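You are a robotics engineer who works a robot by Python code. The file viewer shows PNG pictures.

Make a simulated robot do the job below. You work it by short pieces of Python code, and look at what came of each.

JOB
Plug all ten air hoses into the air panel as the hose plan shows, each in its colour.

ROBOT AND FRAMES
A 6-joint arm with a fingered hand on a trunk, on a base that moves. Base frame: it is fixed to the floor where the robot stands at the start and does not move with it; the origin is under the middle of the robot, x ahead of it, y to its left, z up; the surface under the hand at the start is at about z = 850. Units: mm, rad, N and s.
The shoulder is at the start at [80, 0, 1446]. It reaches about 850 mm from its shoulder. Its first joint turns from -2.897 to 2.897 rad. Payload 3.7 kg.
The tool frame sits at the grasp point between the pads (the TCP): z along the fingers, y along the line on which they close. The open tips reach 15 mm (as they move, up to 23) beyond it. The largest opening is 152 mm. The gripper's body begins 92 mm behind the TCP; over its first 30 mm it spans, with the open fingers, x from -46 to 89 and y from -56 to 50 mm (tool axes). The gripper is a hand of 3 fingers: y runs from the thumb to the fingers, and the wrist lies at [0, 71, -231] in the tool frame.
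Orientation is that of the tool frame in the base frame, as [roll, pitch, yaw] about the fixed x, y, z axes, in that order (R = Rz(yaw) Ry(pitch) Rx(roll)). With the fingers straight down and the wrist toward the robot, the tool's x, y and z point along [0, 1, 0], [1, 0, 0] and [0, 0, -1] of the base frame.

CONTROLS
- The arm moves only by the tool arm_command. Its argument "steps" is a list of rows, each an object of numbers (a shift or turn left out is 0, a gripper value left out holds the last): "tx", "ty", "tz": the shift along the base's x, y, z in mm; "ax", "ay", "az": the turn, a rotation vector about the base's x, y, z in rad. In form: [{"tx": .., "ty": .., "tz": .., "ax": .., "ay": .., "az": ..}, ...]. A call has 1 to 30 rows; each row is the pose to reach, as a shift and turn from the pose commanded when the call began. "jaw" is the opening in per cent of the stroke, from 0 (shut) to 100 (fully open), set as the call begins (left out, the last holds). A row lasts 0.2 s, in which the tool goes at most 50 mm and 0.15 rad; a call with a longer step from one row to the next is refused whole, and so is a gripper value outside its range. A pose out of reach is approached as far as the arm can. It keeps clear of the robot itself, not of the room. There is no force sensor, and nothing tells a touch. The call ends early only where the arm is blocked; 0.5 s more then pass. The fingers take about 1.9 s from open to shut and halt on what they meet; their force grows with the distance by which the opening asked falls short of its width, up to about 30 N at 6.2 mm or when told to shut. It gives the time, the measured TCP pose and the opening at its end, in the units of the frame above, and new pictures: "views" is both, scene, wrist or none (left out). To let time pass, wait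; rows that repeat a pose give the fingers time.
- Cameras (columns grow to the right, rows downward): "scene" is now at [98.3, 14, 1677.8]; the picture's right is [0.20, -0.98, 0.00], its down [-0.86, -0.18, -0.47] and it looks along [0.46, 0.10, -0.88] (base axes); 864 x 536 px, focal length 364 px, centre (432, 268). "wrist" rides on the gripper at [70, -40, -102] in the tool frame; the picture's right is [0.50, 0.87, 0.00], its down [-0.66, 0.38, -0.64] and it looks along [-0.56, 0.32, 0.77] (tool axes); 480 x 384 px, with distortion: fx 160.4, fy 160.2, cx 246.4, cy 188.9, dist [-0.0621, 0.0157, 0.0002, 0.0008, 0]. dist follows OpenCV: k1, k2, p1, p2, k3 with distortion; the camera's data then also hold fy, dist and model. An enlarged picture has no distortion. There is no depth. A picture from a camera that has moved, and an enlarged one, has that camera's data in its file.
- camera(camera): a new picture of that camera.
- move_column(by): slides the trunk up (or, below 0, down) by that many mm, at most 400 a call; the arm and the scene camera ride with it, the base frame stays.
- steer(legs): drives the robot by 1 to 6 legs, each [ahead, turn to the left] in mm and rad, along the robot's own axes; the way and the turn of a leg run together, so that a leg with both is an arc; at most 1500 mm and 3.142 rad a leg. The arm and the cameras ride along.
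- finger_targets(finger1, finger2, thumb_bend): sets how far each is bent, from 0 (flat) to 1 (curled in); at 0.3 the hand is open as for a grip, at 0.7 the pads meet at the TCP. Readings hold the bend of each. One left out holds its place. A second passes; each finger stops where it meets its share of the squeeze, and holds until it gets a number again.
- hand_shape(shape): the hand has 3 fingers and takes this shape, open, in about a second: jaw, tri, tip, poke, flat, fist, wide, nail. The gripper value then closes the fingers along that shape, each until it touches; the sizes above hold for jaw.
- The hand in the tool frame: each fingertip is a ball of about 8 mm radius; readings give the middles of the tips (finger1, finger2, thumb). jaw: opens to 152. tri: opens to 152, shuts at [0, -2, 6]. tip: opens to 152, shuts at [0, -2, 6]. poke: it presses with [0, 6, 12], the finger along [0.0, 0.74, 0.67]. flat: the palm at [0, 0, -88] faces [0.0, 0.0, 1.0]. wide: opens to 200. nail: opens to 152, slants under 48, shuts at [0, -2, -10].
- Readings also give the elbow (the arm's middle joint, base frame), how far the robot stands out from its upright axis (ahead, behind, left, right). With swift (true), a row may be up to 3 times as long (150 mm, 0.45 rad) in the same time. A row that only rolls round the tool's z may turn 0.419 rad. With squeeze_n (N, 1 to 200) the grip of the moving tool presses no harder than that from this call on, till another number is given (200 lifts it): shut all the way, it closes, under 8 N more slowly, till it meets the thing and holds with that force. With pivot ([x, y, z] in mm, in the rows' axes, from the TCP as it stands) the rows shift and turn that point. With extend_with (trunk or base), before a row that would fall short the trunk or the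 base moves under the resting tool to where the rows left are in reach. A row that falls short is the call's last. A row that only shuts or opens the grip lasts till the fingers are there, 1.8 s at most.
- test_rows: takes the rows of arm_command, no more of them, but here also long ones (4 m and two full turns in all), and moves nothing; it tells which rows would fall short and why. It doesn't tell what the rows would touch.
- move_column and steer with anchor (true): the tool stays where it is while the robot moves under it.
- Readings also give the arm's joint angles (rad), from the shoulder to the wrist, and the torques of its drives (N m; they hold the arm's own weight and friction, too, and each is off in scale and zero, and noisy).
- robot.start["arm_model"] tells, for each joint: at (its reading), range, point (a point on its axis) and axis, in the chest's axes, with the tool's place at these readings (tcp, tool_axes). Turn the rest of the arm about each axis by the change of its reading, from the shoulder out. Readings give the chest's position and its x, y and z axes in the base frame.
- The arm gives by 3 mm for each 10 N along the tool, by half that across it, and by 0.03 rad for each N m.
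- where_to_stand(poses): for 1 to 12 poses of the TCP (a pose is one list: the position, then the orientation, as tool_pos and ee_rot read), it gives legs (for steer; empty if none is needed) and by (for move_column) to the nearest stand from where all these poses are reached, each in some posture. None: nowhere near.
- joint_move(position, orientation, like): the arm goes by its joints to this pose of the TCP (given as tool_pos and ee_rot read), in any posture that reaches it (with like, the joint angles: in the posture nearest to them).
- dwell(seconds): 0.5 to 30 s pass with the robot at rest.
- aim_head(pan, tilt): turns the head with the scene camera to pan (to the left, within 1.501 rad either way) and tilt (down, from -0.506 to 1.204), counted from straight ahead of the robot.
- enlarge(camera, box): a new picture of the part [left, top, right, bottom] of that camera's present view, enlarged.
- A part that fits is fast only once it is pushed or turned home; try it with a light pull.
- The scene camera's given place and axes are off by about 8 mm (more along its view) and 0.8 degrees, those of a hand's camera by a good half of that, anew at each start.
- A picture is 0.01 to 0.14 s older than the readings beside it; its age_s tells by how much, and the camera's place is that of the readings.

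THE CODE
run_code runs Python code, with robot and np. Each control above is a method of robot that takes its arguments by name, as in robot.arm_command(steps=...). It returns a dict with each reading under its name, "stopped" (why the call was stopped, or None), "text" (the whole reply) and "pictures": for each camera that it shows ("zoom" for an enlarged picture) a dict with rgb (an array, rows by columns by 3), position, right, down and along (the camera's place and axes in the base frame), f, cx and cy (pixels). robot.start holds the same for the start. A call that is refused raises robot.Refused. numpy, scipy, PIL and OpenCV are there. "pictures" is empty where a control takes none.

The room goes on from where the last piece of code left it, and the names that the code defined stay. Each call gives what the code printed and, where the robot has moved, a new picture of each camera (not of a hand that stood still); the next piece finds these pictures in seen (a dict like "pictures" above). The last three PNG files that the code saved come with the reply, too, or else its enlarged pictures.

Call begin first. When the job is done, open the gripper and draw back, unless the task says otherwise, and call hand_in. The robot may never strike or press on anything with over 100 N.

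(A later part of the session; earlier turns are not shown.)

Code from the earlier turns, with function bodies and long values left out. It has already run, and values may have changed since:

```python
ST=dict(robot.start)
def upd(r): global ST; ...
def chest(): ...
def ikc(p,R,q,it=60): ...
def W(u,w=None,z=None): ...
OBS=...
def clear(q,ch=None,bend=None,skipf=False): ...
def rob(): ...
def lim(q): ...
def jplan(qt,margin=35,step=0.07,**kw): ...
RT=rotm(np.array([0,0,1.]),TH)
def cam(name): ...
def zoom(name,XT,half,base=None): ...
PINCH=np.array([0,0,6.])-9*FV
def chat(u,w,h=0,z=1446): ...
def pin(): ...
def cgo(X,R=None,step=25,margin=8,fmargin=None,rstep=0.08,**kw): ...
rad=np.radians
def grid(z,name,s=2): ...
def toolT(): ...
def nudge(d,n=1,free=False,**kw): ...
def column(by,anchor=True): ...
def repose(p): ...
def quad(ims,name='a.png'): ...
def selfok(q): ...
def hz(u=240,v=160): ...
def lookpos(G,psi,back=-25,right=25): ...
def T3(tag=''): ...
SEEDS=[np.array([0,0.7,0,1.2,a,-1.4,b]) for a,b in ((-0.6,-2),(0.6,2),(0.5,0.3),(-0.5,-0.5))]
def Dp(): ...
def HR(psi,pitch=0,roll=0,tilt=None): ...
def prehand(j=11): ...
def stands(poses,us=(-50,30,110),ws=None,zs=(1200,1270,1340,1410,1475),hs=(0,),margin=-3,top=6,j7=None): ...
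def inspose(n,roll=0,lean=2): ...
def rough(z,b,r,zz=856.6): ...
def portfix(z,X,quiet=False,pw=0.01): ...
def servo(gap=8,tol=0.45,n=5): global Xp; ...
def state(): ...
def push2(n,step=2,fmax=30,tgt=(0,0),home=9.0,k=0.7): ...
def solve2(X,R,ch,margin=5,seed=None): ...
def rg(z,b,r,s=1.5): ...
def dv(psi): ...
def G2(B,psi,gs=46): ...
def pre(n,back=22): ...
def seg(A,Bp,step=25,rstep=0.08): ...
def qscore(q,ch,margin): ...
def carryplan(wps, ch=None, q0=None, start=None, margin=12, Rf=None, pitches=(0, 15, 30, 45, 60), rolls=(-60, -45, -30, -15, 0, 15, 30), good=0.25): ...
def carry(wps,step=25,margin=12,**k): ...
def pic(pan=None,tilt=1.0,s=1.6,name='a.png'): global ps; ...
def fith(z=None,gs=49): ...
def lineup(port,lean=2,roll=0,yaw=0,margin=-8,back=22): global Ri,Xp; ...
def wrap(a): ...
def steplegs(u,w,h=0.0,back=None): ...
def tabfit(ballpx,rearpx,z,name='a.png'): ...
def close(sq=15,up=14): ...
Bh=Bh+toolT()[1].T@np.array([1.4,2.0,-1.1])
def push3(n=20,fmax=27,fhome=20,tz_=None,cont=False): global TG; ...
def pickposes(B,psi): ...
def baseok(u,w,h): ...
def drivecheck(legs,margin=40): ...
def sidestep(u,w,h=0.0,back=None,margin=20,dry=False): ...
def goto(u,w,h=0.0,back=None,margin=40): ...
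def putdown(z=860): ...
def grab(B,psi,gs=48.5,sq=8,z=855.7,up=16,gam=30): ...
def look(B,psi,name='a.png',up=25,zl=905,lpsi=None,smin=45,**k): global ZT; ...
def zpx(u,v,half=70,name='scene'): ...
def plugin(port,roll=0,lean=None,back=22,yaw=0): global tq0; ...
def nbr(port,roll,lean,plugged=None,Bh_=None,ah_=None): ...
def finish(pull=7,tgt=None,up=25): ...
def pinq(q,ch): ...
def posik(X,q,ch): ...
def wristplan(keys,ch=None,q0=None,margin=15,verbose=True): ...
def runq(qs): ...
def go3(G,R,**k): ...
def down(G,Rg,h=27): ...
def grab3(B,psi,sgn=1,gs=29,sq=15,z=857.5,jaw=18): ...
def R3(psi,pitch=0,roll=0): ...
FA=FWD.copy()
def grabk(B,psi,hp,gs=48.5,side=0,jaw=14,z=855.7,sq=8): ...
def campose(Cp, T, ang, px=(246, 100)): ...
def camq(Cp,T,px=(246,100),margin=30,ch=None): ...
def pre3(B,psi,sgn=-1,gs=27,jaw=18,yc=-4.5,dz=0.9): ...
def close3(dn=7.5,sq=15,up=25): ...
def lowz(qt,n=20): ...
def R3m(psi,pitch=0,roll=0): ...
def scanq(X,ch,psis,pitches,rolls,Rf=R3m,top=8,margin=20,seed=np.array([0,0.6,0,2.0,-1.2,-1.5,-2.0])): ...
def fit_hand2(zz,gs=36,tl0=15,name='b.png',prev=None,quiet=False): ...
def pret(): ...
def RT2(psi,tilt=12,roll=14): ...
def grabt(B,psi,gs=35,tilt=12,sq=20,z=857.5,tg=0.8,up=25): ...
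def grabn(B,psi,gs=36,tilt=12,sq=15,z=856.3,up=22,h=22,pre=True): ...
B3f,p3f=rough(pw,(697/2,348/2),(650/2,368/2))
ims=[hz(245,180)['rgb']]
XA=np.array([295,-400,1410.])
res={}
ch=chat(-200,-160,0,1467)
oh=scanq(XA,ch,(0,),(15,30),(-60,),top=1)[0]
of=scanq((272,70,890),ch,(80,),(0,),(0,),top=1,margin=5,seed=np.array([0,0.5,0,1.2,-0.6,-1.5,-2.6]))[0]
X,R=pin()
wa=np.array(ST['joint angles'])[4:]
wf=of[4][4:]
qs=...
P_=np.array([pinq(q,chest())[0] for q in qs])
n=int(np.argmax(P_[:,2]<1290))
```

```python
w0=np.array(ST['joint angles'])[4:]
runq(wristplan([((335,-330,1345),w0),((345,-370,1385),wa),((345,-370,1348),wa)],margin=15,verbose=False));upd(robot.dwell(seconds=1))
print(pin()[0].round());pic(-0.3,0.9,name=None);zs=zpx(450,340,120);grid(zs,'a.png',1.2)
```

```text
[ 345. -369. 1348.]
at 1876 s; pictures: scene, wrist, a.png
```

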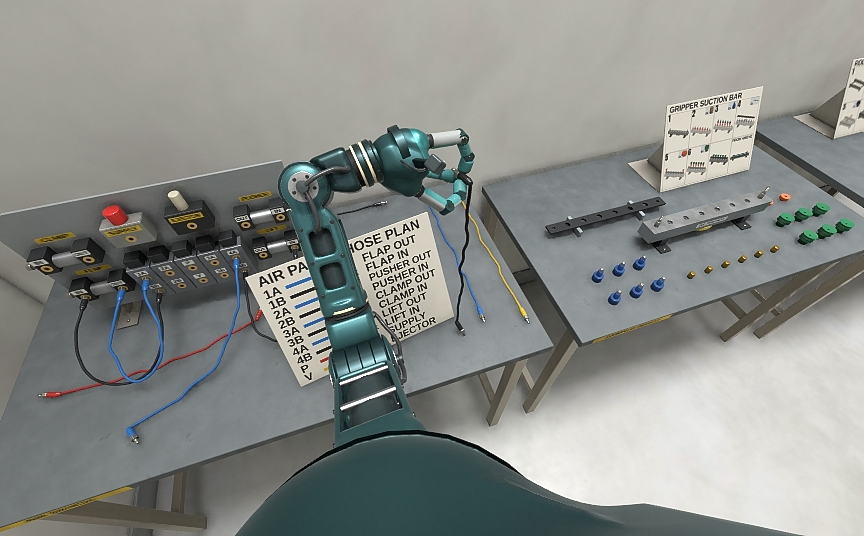

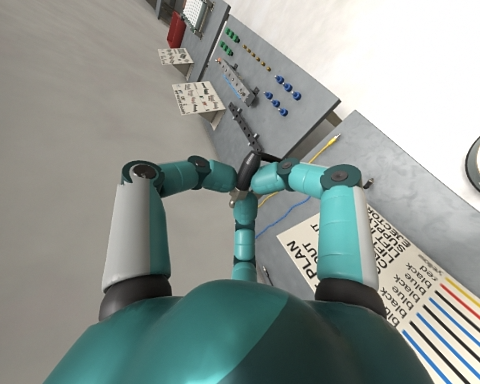

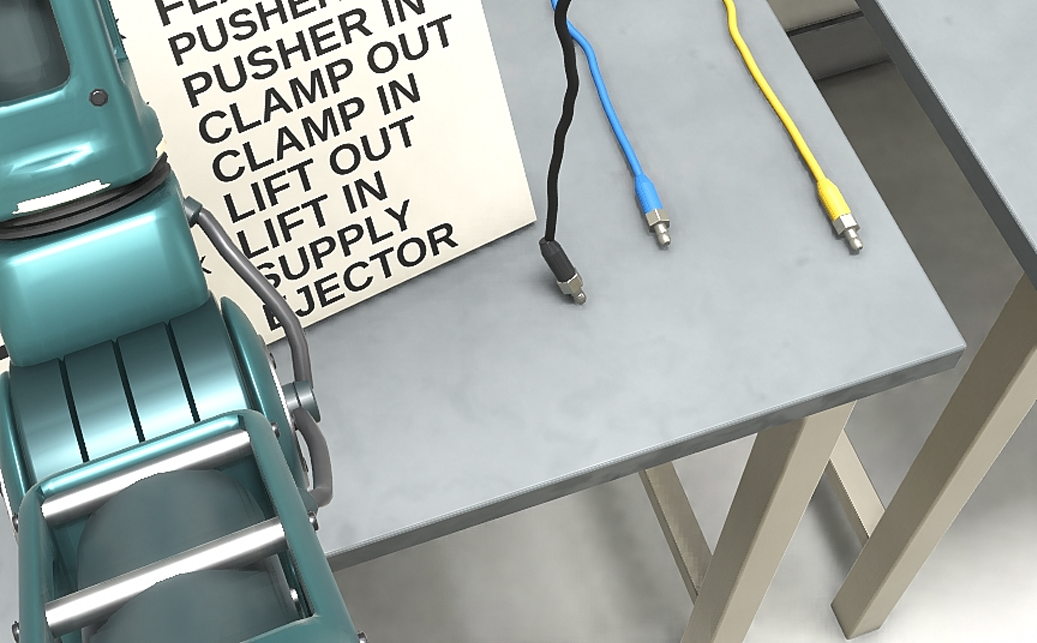

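```python
qs=wristplan([(X_,wa+(wf-wa)*s) for X_,s in (((338,-275,1318),0.08),((320,-175,1280),0.2),((300,-75,1212),0.35),((284,20,1100),0.55),((274,78,980),0.8),((272,105,890),1))],margin=15)
runq(qs);print(pin()[0].round());pic(0.0,1.0,s=1.5);grid(hz(245,170),'b.png',1)
```

```text
[ 338. -275. 1318.] [-0.26  0.5   0.    1.99 -1.57 -1.4  -2.4 ] plug psi 21 elev 5 toolz [ 0.4 -0.8 -0.5] m 0.57
[ 320. -175. 1280.] [-0.48  0.31  0.    2.21 -1.44 -1.36 -2.37] plug psi 41 elev 8 toolz [ 0.6 -0.6 -0.6] m 0.36
[ 300.  -75. 1212.] [-0.68  0.15  0.    2.23 -1.27 -1.31 -2.34] plug psi 61 elev 5 toolz [ 0.7 -0.3 -0.6] m 0.33
[ 284.   20. 1100.] [-0.79  0.1   0.    2.01 -1.05 -1.24 -2.29] plug psi 78 elev -1 toolz [ 0.6 -0.1 -0.8] m 0.36
[274.  78. 980.] [-0.77  0.19  0.    1.63 -0.77 -1.16 -2.23] plug psi 85 elev -1 toolz [ 0.3 -0.  -1. ] m 0.61
[272. 105. 890.] [-0.7   0.44  0.    1.05 -0.55 -1.09 -2.18] plug psi 84 elev -2 toolz [-0. -0. -1.] m 0.79
[273. 106. 890.]
at 1885 s; pictures: scene, wrist, a.png, b.png
```

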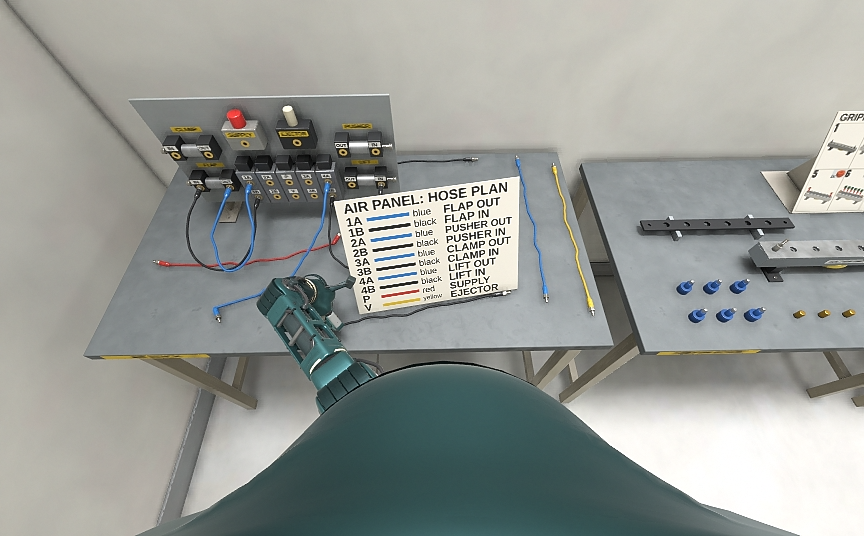

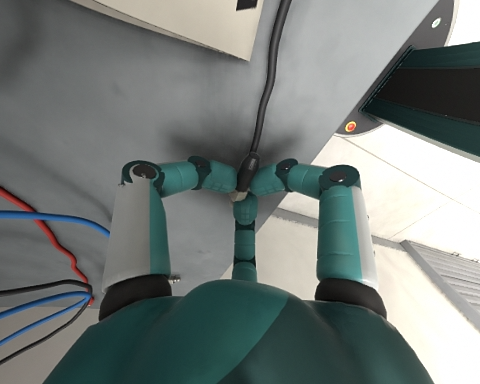

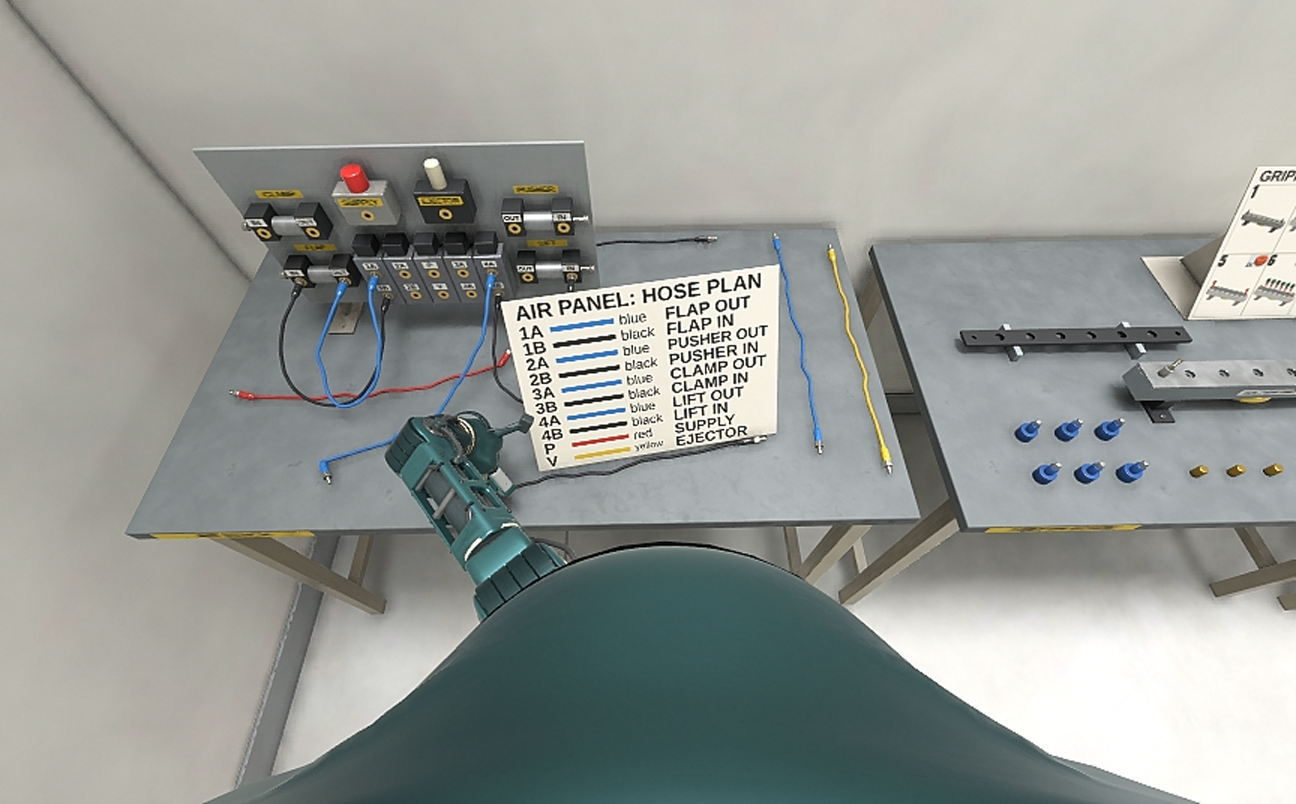

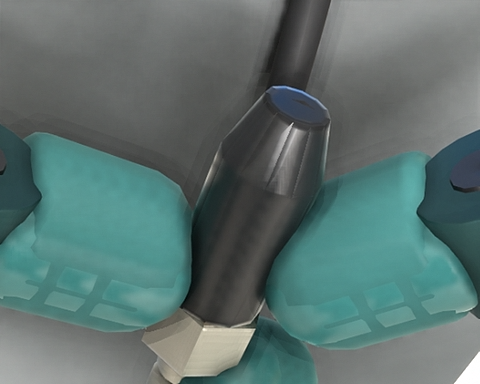

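```python
cgo([290,115,880],R3m(80),step=12);nudge([0,0,-14],3);upd(robot.arm_command(steps=[{}]*3,jaw=19,squeeze_n=200));nudge([0,0,45],3)
pw=repose(cam('wrist'));grid(pw,'a.png',2)
FWD=FA.copy();J=B3f-45*dv(p3f);print(J.round())
Bn=J+45*dv(rad(100))
print('3+');o=stands([(B3f-27*dv(p3f),R3(211)),(J+18*dv(rad(130))+[0,0,10],R3(130))],us=(-60,0,60),ws=(-50,50,150,250),zs=(1340,1410,1475),top=5)
print('A2');o=stands(pickposes(Bn,rad(100))+[inspose('LIFT OUT',15)],us=(-60,0,60),ws=(-50,50,150,250),zs=(1270,1340,1410,1475),top=5,j7=-1)
```

```text
[327. 404. 857.]
3+
(0.06, 0, 50, 0, 1410, array([-1.14,  0.47,  0.  ,  1.06, -0.6 , -1.91, -1.07]))
A2
(np.float64(0.41), 60, 50, 0, 1475, array([-1.15,  0.11,  0.  ,  1.36, -0.38, -0.86, -2.53]))
(0.37, 60, -50, 0, 1475, array([-1.25,  0.46,  0.  ,  0.84, -0.52, -0.74, -2.3 ]))
(np.float64(0.35), 0, -50, 0, 1475, array([-1.12,  0.58,  0.  ,  0.6 , -0.49, -0.59, -2.39]))
(0.3, -60, -50, 0, 1410, array([-1.01,  0.6 ,  0.  ,  0.84, -0.28, -0.79, -2.7 ]))
(0.29, 0, -50, 0, 1410, array([-1.12,  0.47,  0.  ,  1.07, -0.34, -0.92, -2.6 ]))
at 1890 s; pictures: scene, wrist, a.png
```

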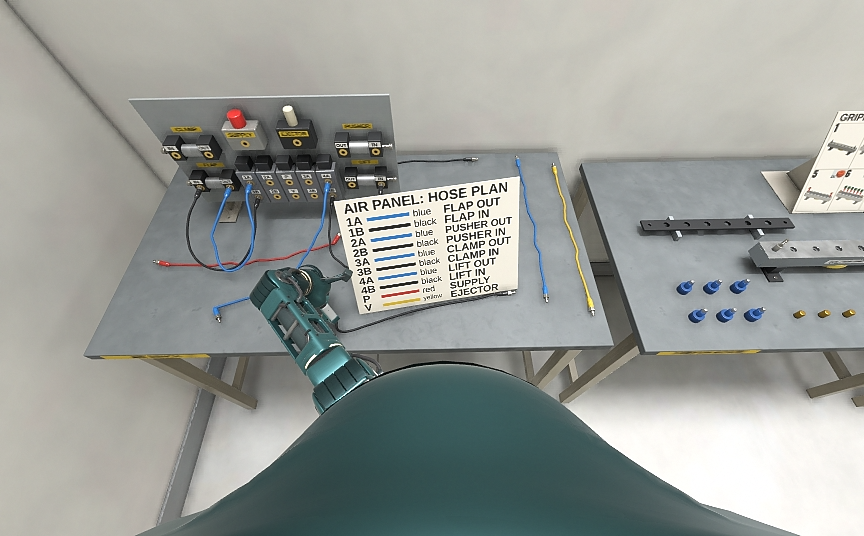

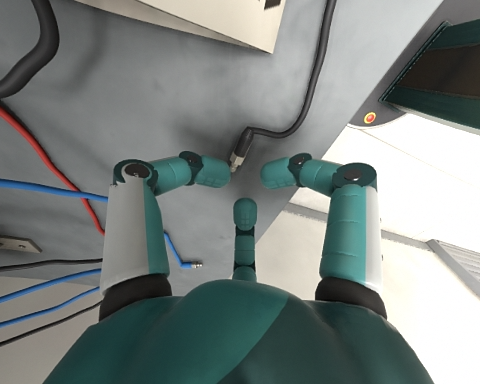

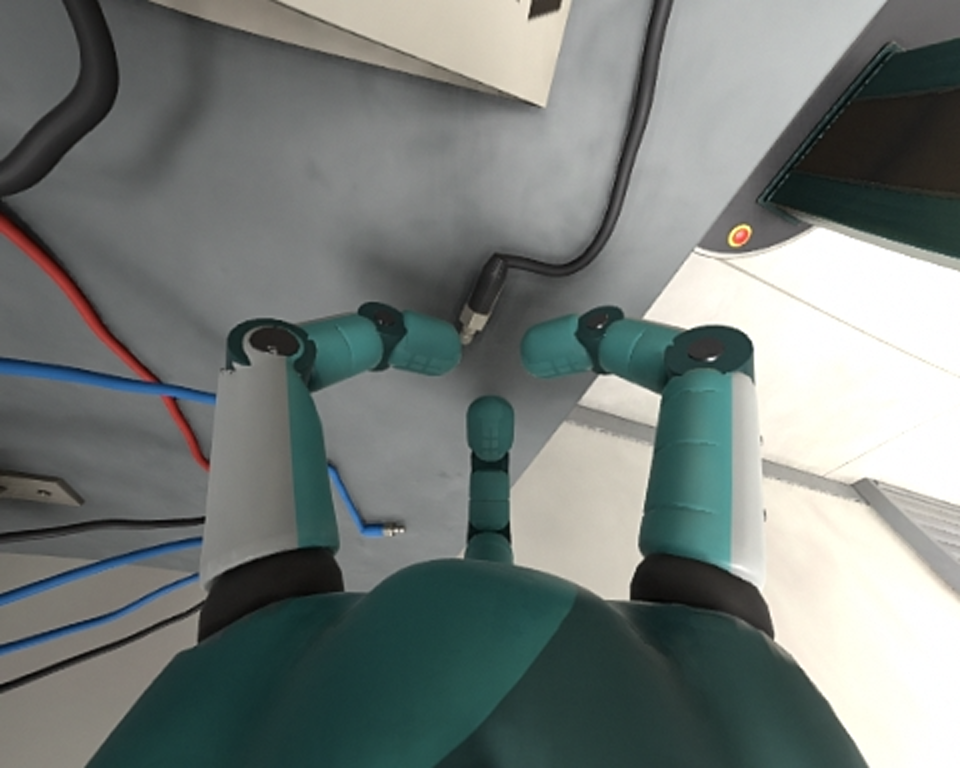

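```python
for st in ((60,50),(20,0),(60,-40),(0,80),(60,130)):
  for zc in (1410,1470):
    ch=chat(st[0],st[1],0,zc);o=[]
    for nm,Rf in (('A2',lambda p:HR(p,0,0,0)),('3+',R3)):
        s=''
        for p in (211,180,150,130,115,105):
            X=J+18*dv(rad(p));X[2]=858;R=Rf(p);c,C=ch;pp=C.T@(W(X-R@PINCH)-c);best=-1
            for sd_ in ([SEEDS[1],SEEDS[2]] if nm=='A2' else [SEEDS[0],SEEDS[3]]):
                sd_=sd_.copy();sd_[0]=-np.arctan2(pp[1],pp[0]-80);q,e=ikc(pp,C.T@RT@R,sd_,40)
                if e<0.5 and (q[6]>0)==(nm=='A2'): best=max(best,min(lim(q),q[3]-0.25))
            s+=' %5.2f'%best
        o.append(nm+s)
    print(st,zc,' | '.join(o))
```

```text
(60, 50) 1410 A2  0.28  0.60  0.47  0.02 -1.00 -1.00 | 3+ -1.00 -1.00 -1.00 -1.00 -1.00 -1.00
(60, 50) 1470 A2  0.48  0.79  0.58  0.05 -1.00 -1.00 | 3+  0.22  0.21 -1.00 -1.00 -1.00 -1.00
(20, 0) 1410 A2  0.39  0.68  0.53  0.06 -1.00 -1.00 | 3+  0.17 -1.00 -1.00 -1.00 -1.00 -1.00
(20, 0) 1470 A2  0.22  0.62  0.66  0.11 -1.00 -1.00 | 3+ -1.00 -1.00 -1.00 -1.00 -1.00 -1.00
(60, -40) 1410 A2  0.50  0.78  0.39 -1.00 -1.00 -1.00 | 3+ -1.00 -1.00 -1.00 -1.00 -1.00 -1.00
(60, -40) 1470 A2 -1.00  0.51  0.53 -1.00 -1.00 -1.00 | 3+ -1.00 -1.00 -1.00 -1.00 -1.00 -1.00
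(0, 80) 1410 A2  0.20  0.51  0.66  0.24 -1.00 -1.00 | 3+  0.06 -1.00 -1.00 -1.00 -1.00 -1.00
(0, 80) 1470 A2  0.41  0.70  0.80  0.32 -1.00 -1.00 | 3+  0.28  0.23 -1.00 -1.00 -1.00 -1.00
(60, 130) 1410 A2  0.14  0.47  0.61  0.17 -1.00 -1.00 | 3+ -1.00 -1.00 -1.00 -1.00 -1.00 -1.00
(60, 130) 1470 A2  0.32  0.65  0.73  0.23 -1.00 -1.00 | 3+  0.12 -1.00 -1.00 -1.00 -1.00 -1.00
at 1890 s; pictures: none, as the robot has not moved
```

```python
Bn=J+45*dv(rad(125))
o=stands(pickposes(Bn,rad(125))+[inspose('LIFT OUT',15),(np.array([520,220,1060.]),HR(10,10,0,0))],us=(20,60,100),ws=(-60,-20,20),zs=(1410,1445,1475),top=8,j7=-1)
```

```text
(0.05, 100, -60, 0, 1475, array([-1.27,  0.41,  0.  ,  0.92, -0.15, -0.64, -2.91]))
(0.02, 100, -20, 0, 1475, array([-1.24,  0.26,  0.  ,  1.15, -0.1 , -0.72, -2.98]))
at 1890 s; pictures: none, as the robot has not moved
```

```python
prehand(14);X,R=pin();cgo(X+[-60,0,110],R)
goto(-200,150,0,back=False);goto(0,150,0)
ch=chest();r0=rob()
def ikj(X,R,sg,ch=None,margin=5):
    ch=ch or chest();c,C=ch;pp=C.T@(W(np.array(X,float)-R@PINCH)-c);best=None
    for sd_ in SEEDS:
        sd_=sd_.copy();sd_[0]=-np.arctan2(pp[1],pp[0]-80);q,e=ikc(pp,C.T@RT@R,sd_,50)
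        if e<0.5 and q[6]*sg>0 and q[5]<-0.2:
            m=min(lim(q),q[3]-0.25)
            if clear(q,ch,skipf=True)[0]>margin and selfok(q) and (best is None or m>best[0]): best=(round(m,2),q)
    return best
for p in (211,180,130,115,108,100): print(p,ikj(J+18*dv(rad(p))+[0,0,2],HR(p,0,0,0),1))
Xl=lookpos(B3f-35*dv(p3f),p3f,-32,-25);b=ikj(Xl+[0,0,25],HR(211,0,0,0),1);print(b)
```

```text
34.1 1893.3 27.4 [1.0, 0.71, 0.56] [[-18.4, -10.8, -47.1], [-17.2, 10.0, -9.8], [0.0, -19.4, -10.3]]
rob [-205.38  150.06   -0.01]
rob [  2.16 149.22  -0.01]
211 (0.24, array([-0.63 ,  0.232,  0.   ,  1.23 ,  0.636, -1.763,  1.158]))
180 (0.55, array([-0.627,  0.117,  0.   ,  1.386,  0.701, -1.459,  1.604]))
130 (0.48, array([-0.747, -0.008,  0.   ,  1.538,  0.382, -0.929,  2.527]))
115 (0.08, array([-0.806, -0.017,  0.   ,  1.548,  0.14 , -0.846,  2.927]))
108 None
100 None
None
at 1906 s; pictures: scene, wrist
```

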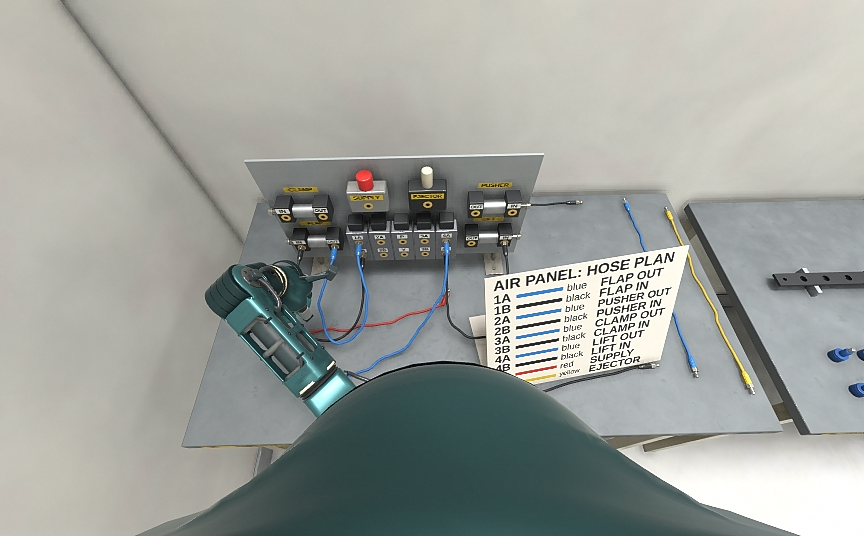

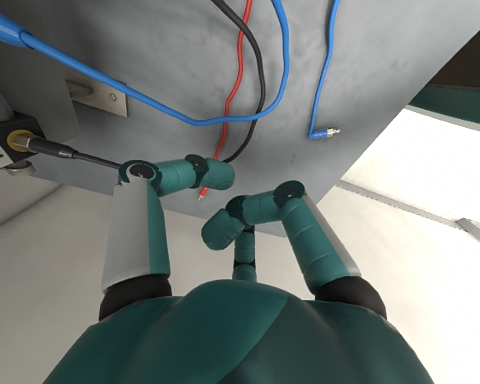

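```python
HB=[([400,40,850],[619,490,1015])]
def jplanh(q,**k):
    for i,h in enumerate(HB): OBS['hose%d'%i]=h
    try: return jplan(q,**k)
    finally:
        for i in range(len(HB)): OBS.pop('hose%d'%i)
X,R=pin();cgo([320,420,1040],R)
b=ikj([300,400,1000],HR(180,0,0,0),1);print(b);jplanh(b[1])
B,psi=look(B3f,p3f,lpsi=rad(185),name='c.png')
```

```text
(0.14, array([-0.641,  0.115,  0.   ,  1.94 ,  0.732, -1.869,  1.974]))
table fit [283.4 379.7 856.5] psi -146.8 pitch 2.5 score 72
at 1924 s; pictures: scene, wrist, c.png
```

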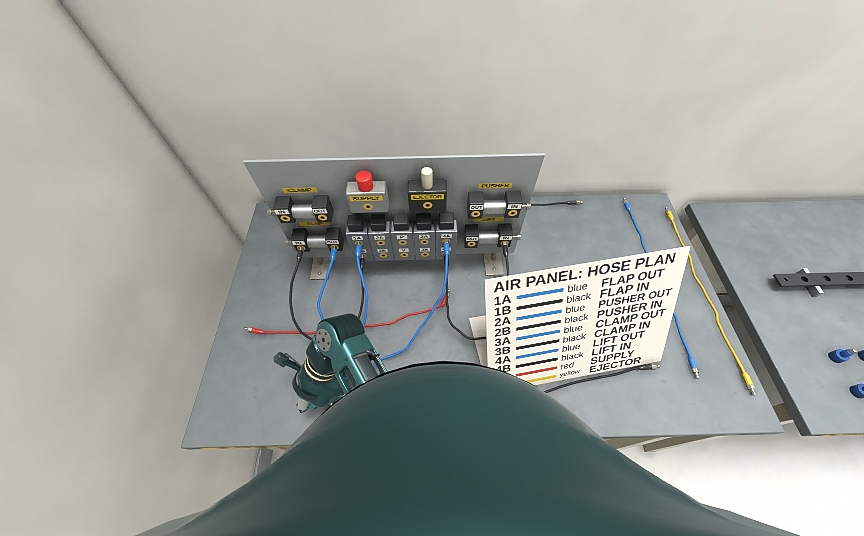

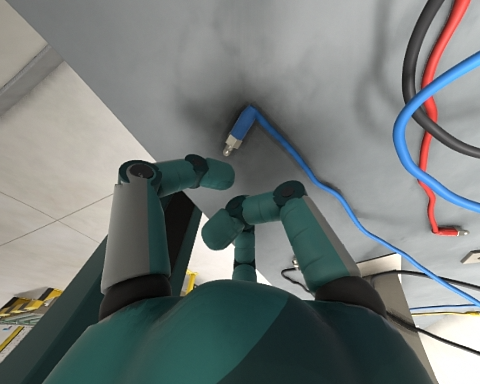

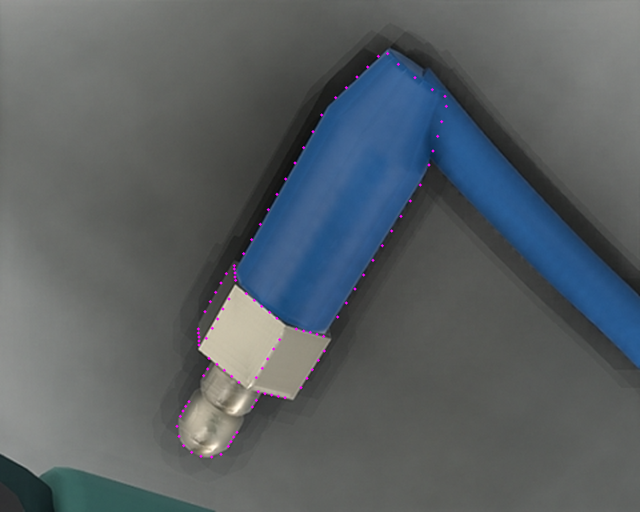

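```python
s=grabn(B,psi,gs=27,tilt=0,sq=12,z=856,up=8,h=25,pre=False)
J=B-46*dv(psi);print('junction',J.round())
def turnabout(J,p0,p1,z=864,gs=27,st=15):
    for p in np.linspace(p0,p1,int(abs(p1-p0)/st)+2)[1:]:
        X=J+(46-gs)*dv(rad(p));X[2]=z;cgo(X,HR(p,0,0,0),step=10,fmargin=0)
turnabout(J,np.degrees(psi)%360,116)
pw=repose(cam('wrist'));grid(pw,'b.png',2)
```

```text
dz [1.7 0.5 1.1]
26.2 1928.5 5.7 [0.84, 0.72, 0.6] [[-5.7, -3.1, -20.4], [-14.0, 8.0, -9.0], [0.1, -14.1, -9.1]]
24.9 1929.4 1.3 [0.86, 0.72, 0.6] [[-9.2, -5.5, -22.2], [-13.3, 8.1, -10.7], [0.3, -12.7, -10.7]]
23.8 1932.1 24.8 [0.99, 0.72, 0.6] [[-19.0, -10.7, -45.7], [-14.0, 7.5, -10.7], [0.4, -11.5, -10.7]]
hand fit [-32.2 -15.2  -4.5] yaw 30.9 tilt -2.0 gs 28.4 off [-1.1  1.4  7.2] score 26
junction [322. 405. 856.]
at 1940 s; pictures: scene, wrist, a.png, b.png
```

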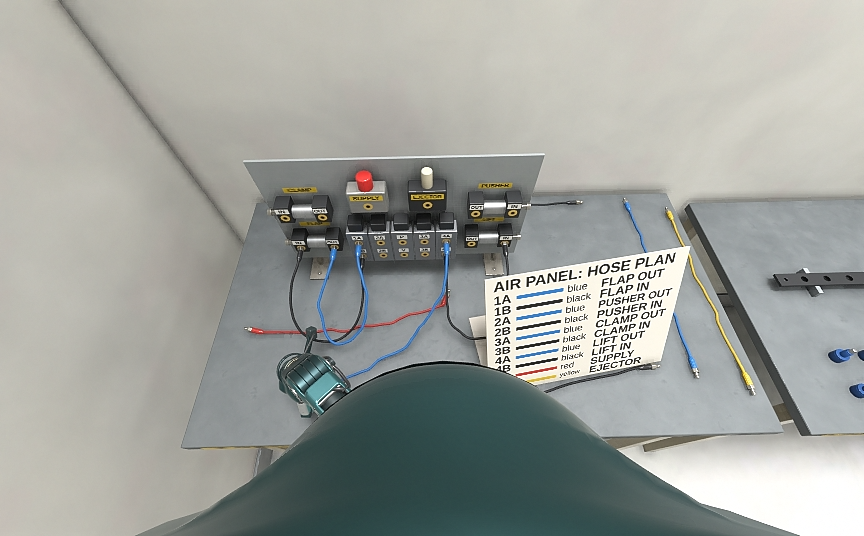

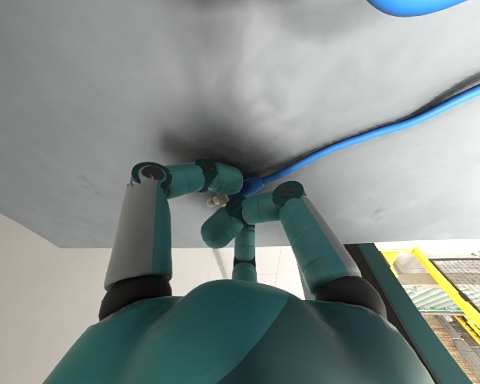

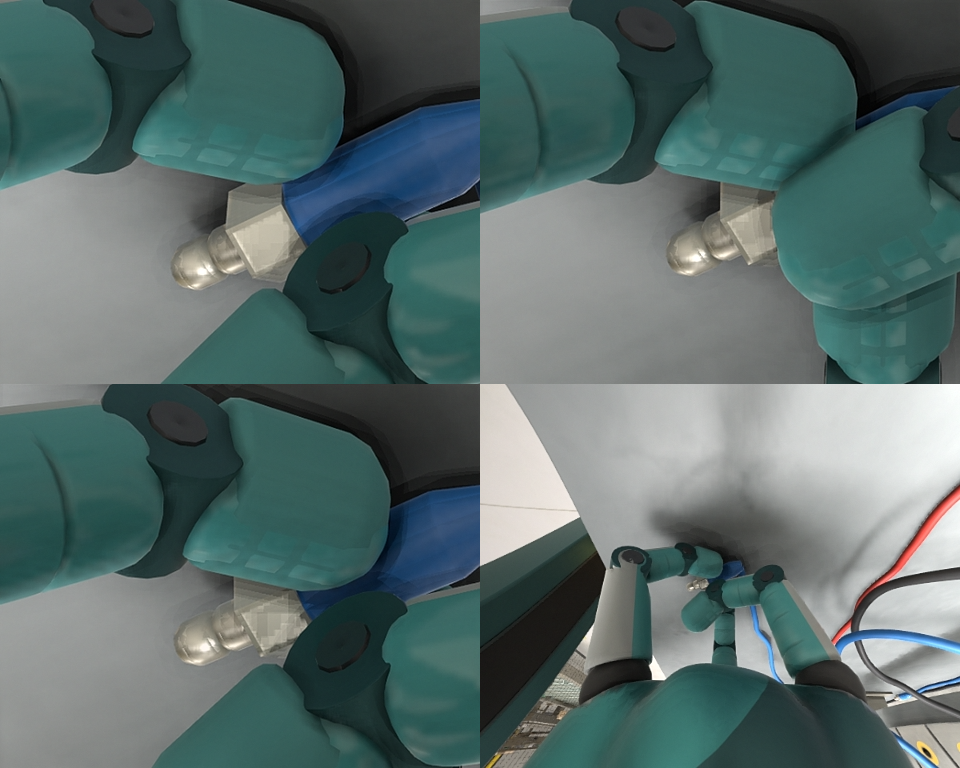

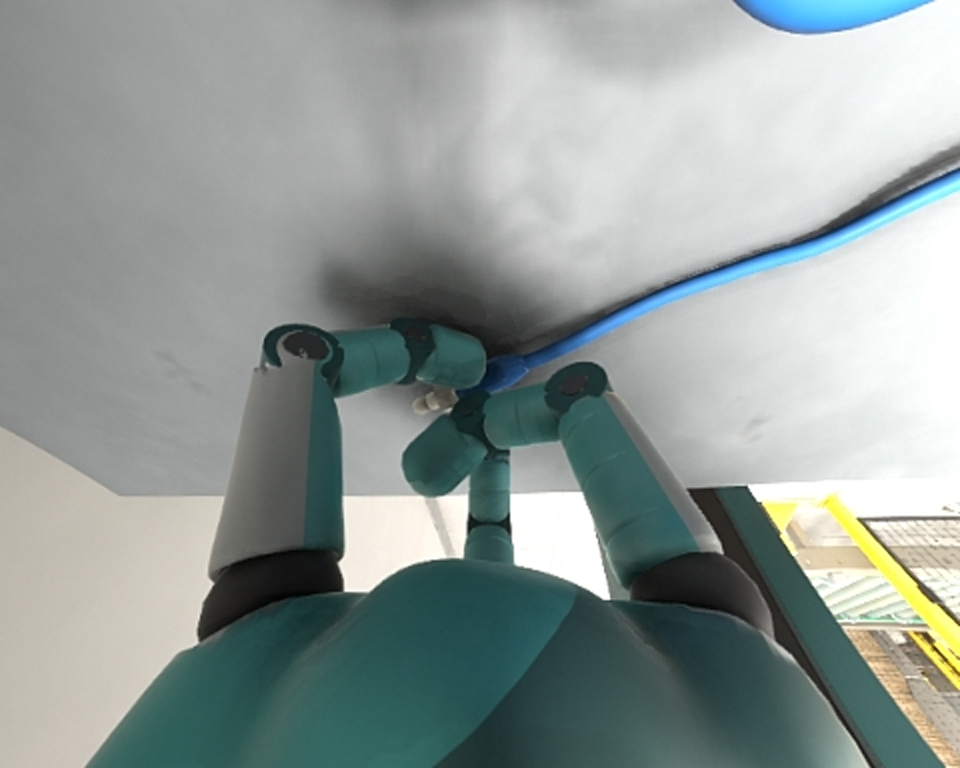

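```python
ball=toolT()[0]+toolT()[1]@Bh;putdown(861.5);nudge([0,0,20],2)
z=repose(zoom('wrist',ball-22*dv(rad(116)),40));B,psi,s=fit_table2(z,np.r_[ball[:2],856.6],rad(116),'c.png')
o=stands(pickposes(B,psi)+[inspose('LIFT OUT',15),(np.array([520,220,1060.]),HR(10,10,0,0))],us=(20,60,100),ws=(-100,-60,-20,20),zs=(1445,1475),top=6,j7=-1)
```

```text
28.2 1947.3 27.2 [1.0, 0.72, 0.57] [[-17.5, -11.2, -47.1], [-13.7, 8.0, -10.2], [-0.2, -16.7, -10.6]]
table fit [309.8 443.7 856.7] psi 109.5 pitch 0.8 score 52
(0.22, 20, -60, 0, 1475, array([-1.15,  0.54,  0.  ,  0.68, -0.34, -0.57, -2.63]))
(0.22, 20, -20, 0, 1475, array([-1.11,  0.37,  0.  ,  0.98, -0.25, -0.68, -2.76]))
(0.17, 20, -100, 0, 1445, array([-1.18,  0.69,  0.  ,  0.51, -0.38, -0.56, -2.57]))
(0.16, 60, 20, 0, 1475, array([-1.16,  0.18,  0.  ,  1.27, -0.26, -0.79, -2.73]))
(0.15, 20, -60, 0, 1445, array([-1.15,  0.48,  0.  ,  0.92, -0.27, -0.74, -2.72]))
(0.15, 20, -20, 0, 1445, array([-1.11,  0.34,  0.  ,  1.15, -0.21, -0.82, -2.81]))
at 1948 s; pictures: scene, wrist, c.png
```

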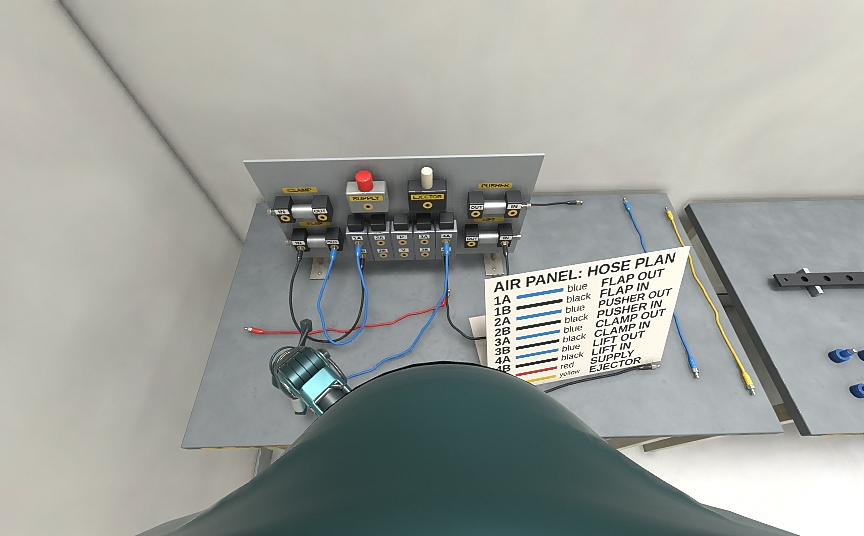

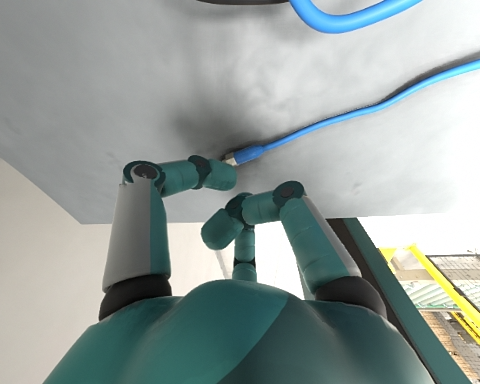

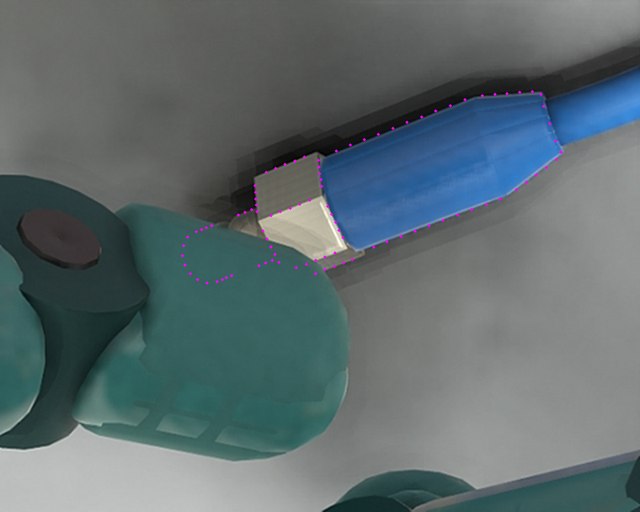

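```python
X,R=pin();cgo([300,420,1000],HR(130,0,0,0))
b=ikj([330,470,1050],HR(60,15,0,0),-1);print(b);jplanh(b[1])
goto(30,-20,0,back=True,margin=30)
X,R=pin();print(X.round());cgo([300,380,1030],HR(75,10,0,0))
B,psi=look(B,psi,lpsi=rad(100),name='c.png')
```

```text
(0.46, array([-1.08 ,  0.108,  0.   ,  2.08 , -0.606, -1.549, -2.176]))
rob [ 28.81 -17.41  -0.01]
[ 357.  303. 1049.]
table fit [309.2 440.3 856.9] psi 110.3 pitch -0.1 score 82
at 1979 s; pictures: scene, wrist, c.png
```

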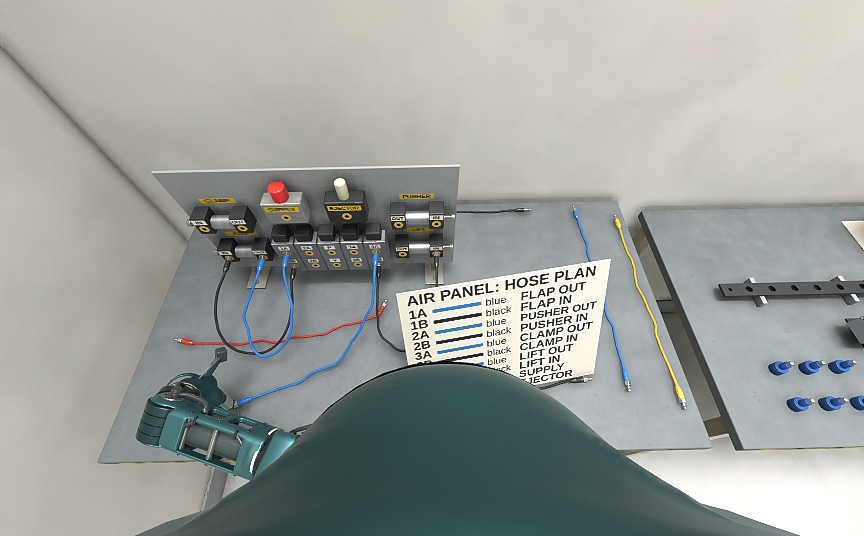

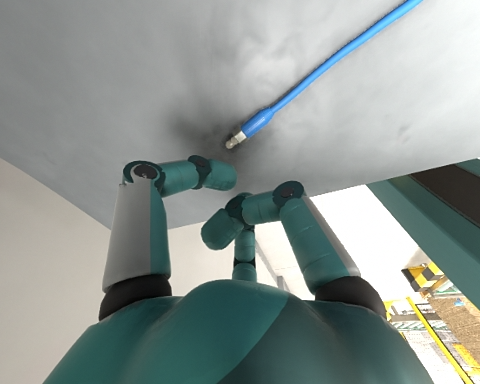

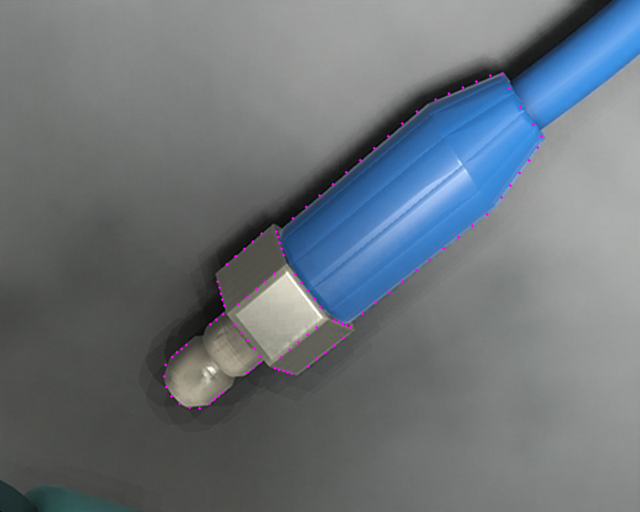

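```python
s=grab(B,psi)
print([(r_,nbr('LIFT OUT',r_,4)) for r_ in (0,10,15,20,25,30)])
wps=[((340,375,935),97,10,0),((410,335,1005),62,10,0),((495,265,1050),28,10,0),((543,190,1062),12,6,0),((552,110,1062),10,5,5),((553,55,1045),5,5,15),((553,51,1000),0,5,18)]
pl=carryplan(wps,margin=5)
```

```text
21.1 1982.0 0.6 [0.82, 0.73, 0.61] [[-4.0, -1.7, -17.7], [-10.9, 5.6, -9.0], [0.1, -12.4, -8.0]]
21.6 1984.9 26.0 [0.99, 0.73, 0.61] [[-18.8, -10.2, -45.2], [-11.2, 6.6, -8.7], [-0.4, -12.1, -9.2]]
hand fit [-50.3 -27.4  -2. ] yaw 28.7 tilt 3.3 gs 51.1 off [ 0.3 -0.1  4.1] score 50
[(0, (3.6, '4A', 11)), (10, (12.1, '4A', 12)), (15, (13.3, 'LIFT IN', 20)), (20, (10.2, 'LIFT IN', 20)), (25, (7.9, 'LIFT IN', 20)), (30, (6.9, 'LIFT IN', 20))]
[([340.0, 375.0, 935.0], 97, 10, 0, 0.26), ([410.0, 335.0, 1005.0], 62, 10, 0, 0.54), ([495.0, 265.0, 1050.0], 28, 10, 0, 0.33), ([543.0, 190.0, 1062.0], 12, 6, 0, 0.21), ([552.0, 110.0, 1062.0], 10, 5, 5, 0.22), ([553.0, 55.0, 1045.0], 5, 5, 15, 0.28), ([553.0, 51.0, 1000.0], 0, 5, 18, 0.4)] [-0.16  0.3   0.    1.69 -0.36 -1.61 -1.95]
at 1986 s; pictures: scene, wrist, a.png, b.png
```

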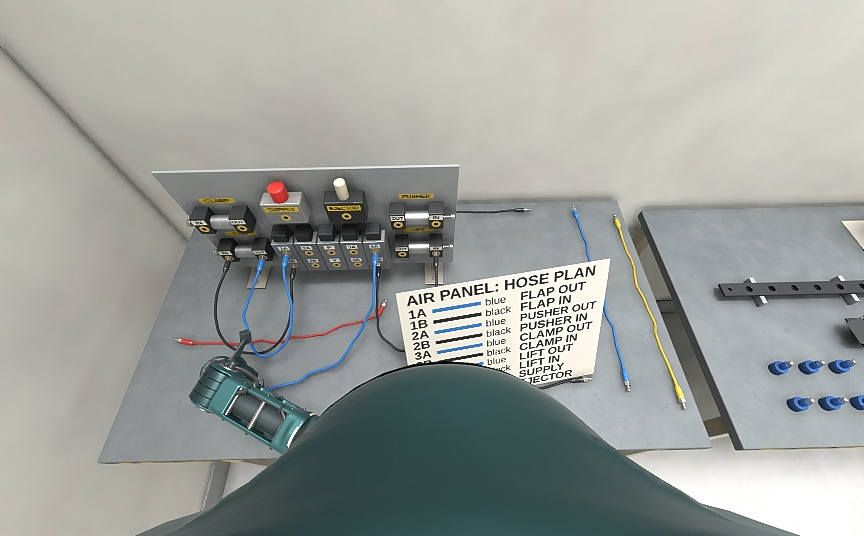

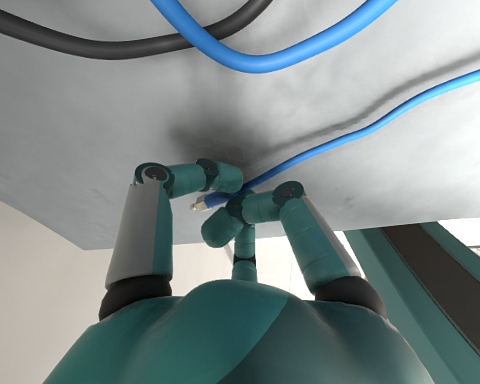

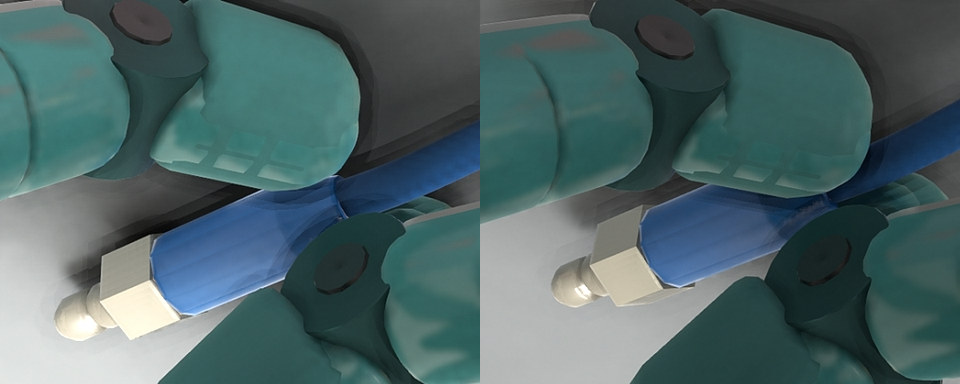

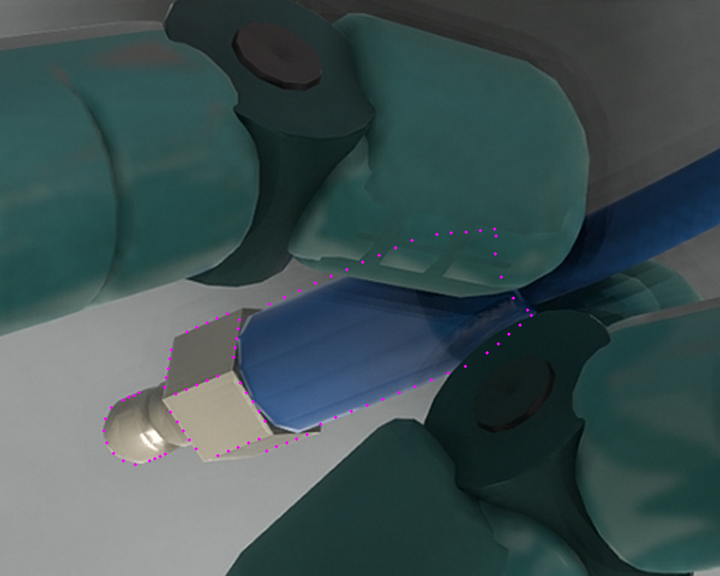

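```python
carry(wps[:4],step=15,margin=5);fith();T3(Dp());grid(cam('wrist'),'a.png',2)
```

```text
[([340.0, 375.0, 935.0], 97, 10, 0, 0.26), ([410.0, 335.0, 1005.0], 62, 10, 0, 0.54), ([495.0, 265.0, 1050.0], 28, 10, 0, 0.33), ([543.0, 190.0, 1062.0], 12, 6, 0, 0.21)] [-0.63  0.5   0.    1.57 -0.76 -1.8  -1.93]
hand fit [-52.5 -28.9  -1.6] yaw 32.0 tilt -0.0 gs 53.5 off [-1.3  2.1  7.4] score 42
21.6 1991.6 26.3 [0.99, 0.73, 0.61] [[-18.8, -10.2, -45.2], [-11.2, 6.6, -8.7], [-0.4, -12.1, -9.2]]
at 1992 s; pictures: scene, wrist, b.png, a.png
```

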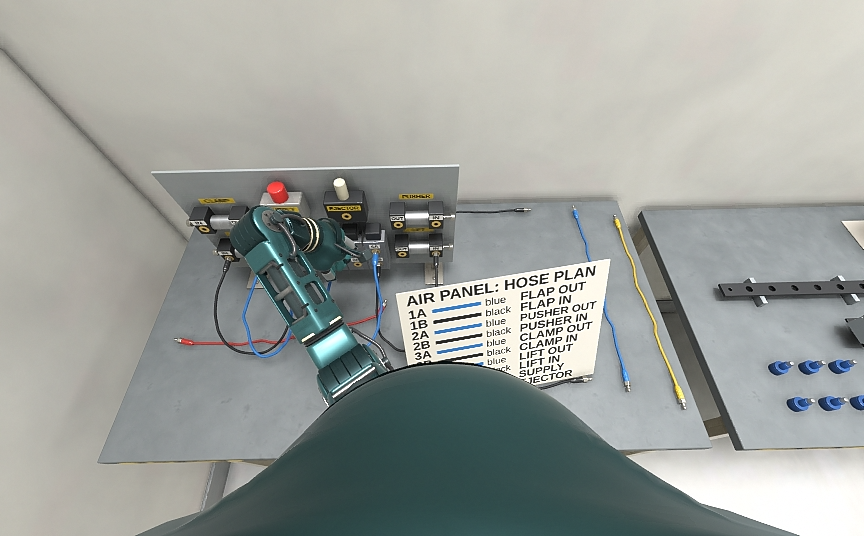

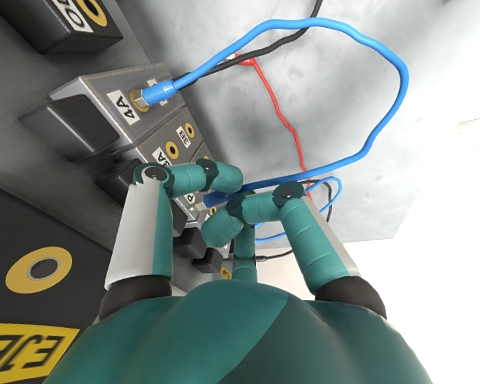

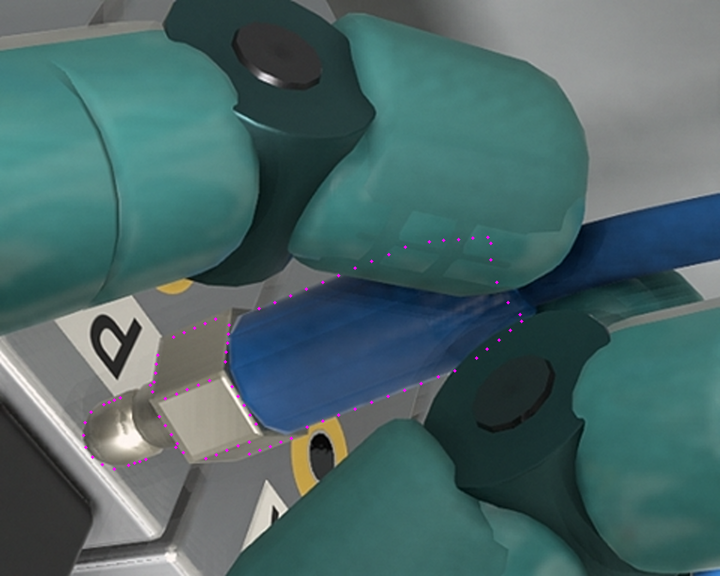

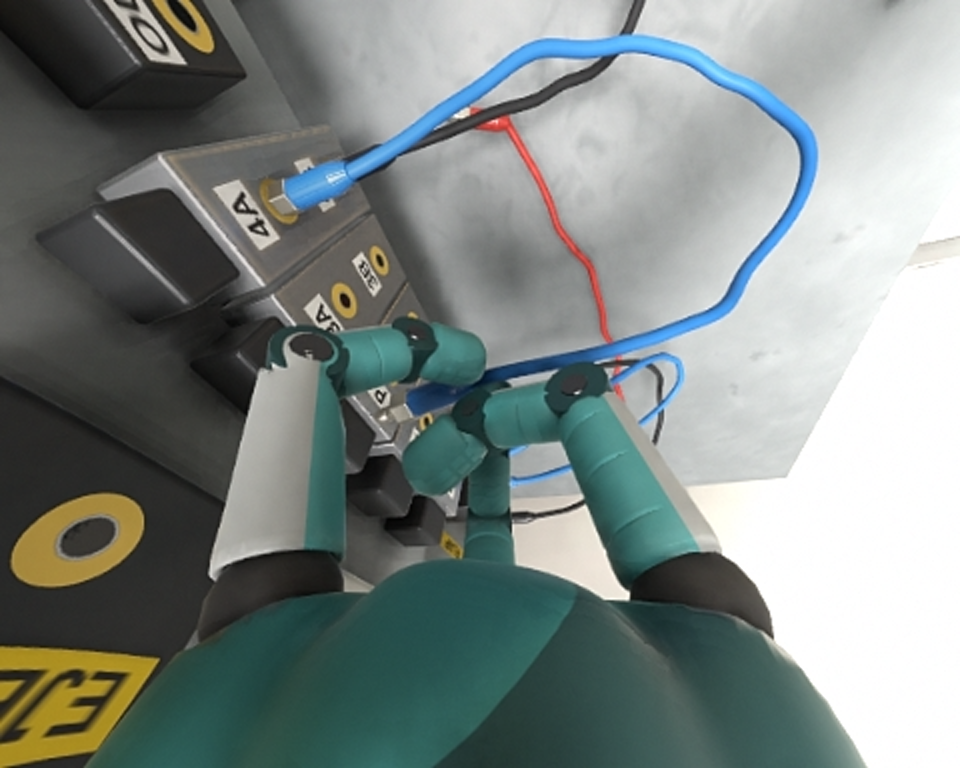

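```python
carry([((552,110,1062),4,5,3),((553,58,1045),0,5,12)],step=12,margin=5);fith();im=cam('wrist')['rgb']
carry([((553,51,1000),0,4,14)],step=10,margin=5);fith();T3(Dp());quad([im,cam('wrist')['rgb']])
```

```text
[([552.0, 110.0, 1062.0], 4, 5, 3, 0.18), ([553.0, 58.0, 1045.0], 0, 5, 12, 0.24)] [-0.24  0.36  0.    1.78 -0.5  -1.77 -1.99]
hand fit [-51.9 -24.7  -0.6] yaw 25.5 tilt 4.5 gs 51.6 off [0.3 0.2 4.3] score 47
[([553.0, 51.0, 1000.0], 0, 4, 14, 0.37)] [-0.2   0.32  0.    1.66 -0.44 -1.64 -1.95]
hand fit [-52.1 -24.   -0.9] yaw 25.0 tilt 4.5 gs 51.4 off [0.2 0.4 4. ] score 43
21.6 1996.0 27.9 [1.0, 0.73, 0.61] [[-19.2, -11.6, -47.5], [-11.2, 6.6, -8.7], [-0.4, -12.1, -9.2]]
at 1996 s; pictures: scene, wrist, b.png, a.png
```

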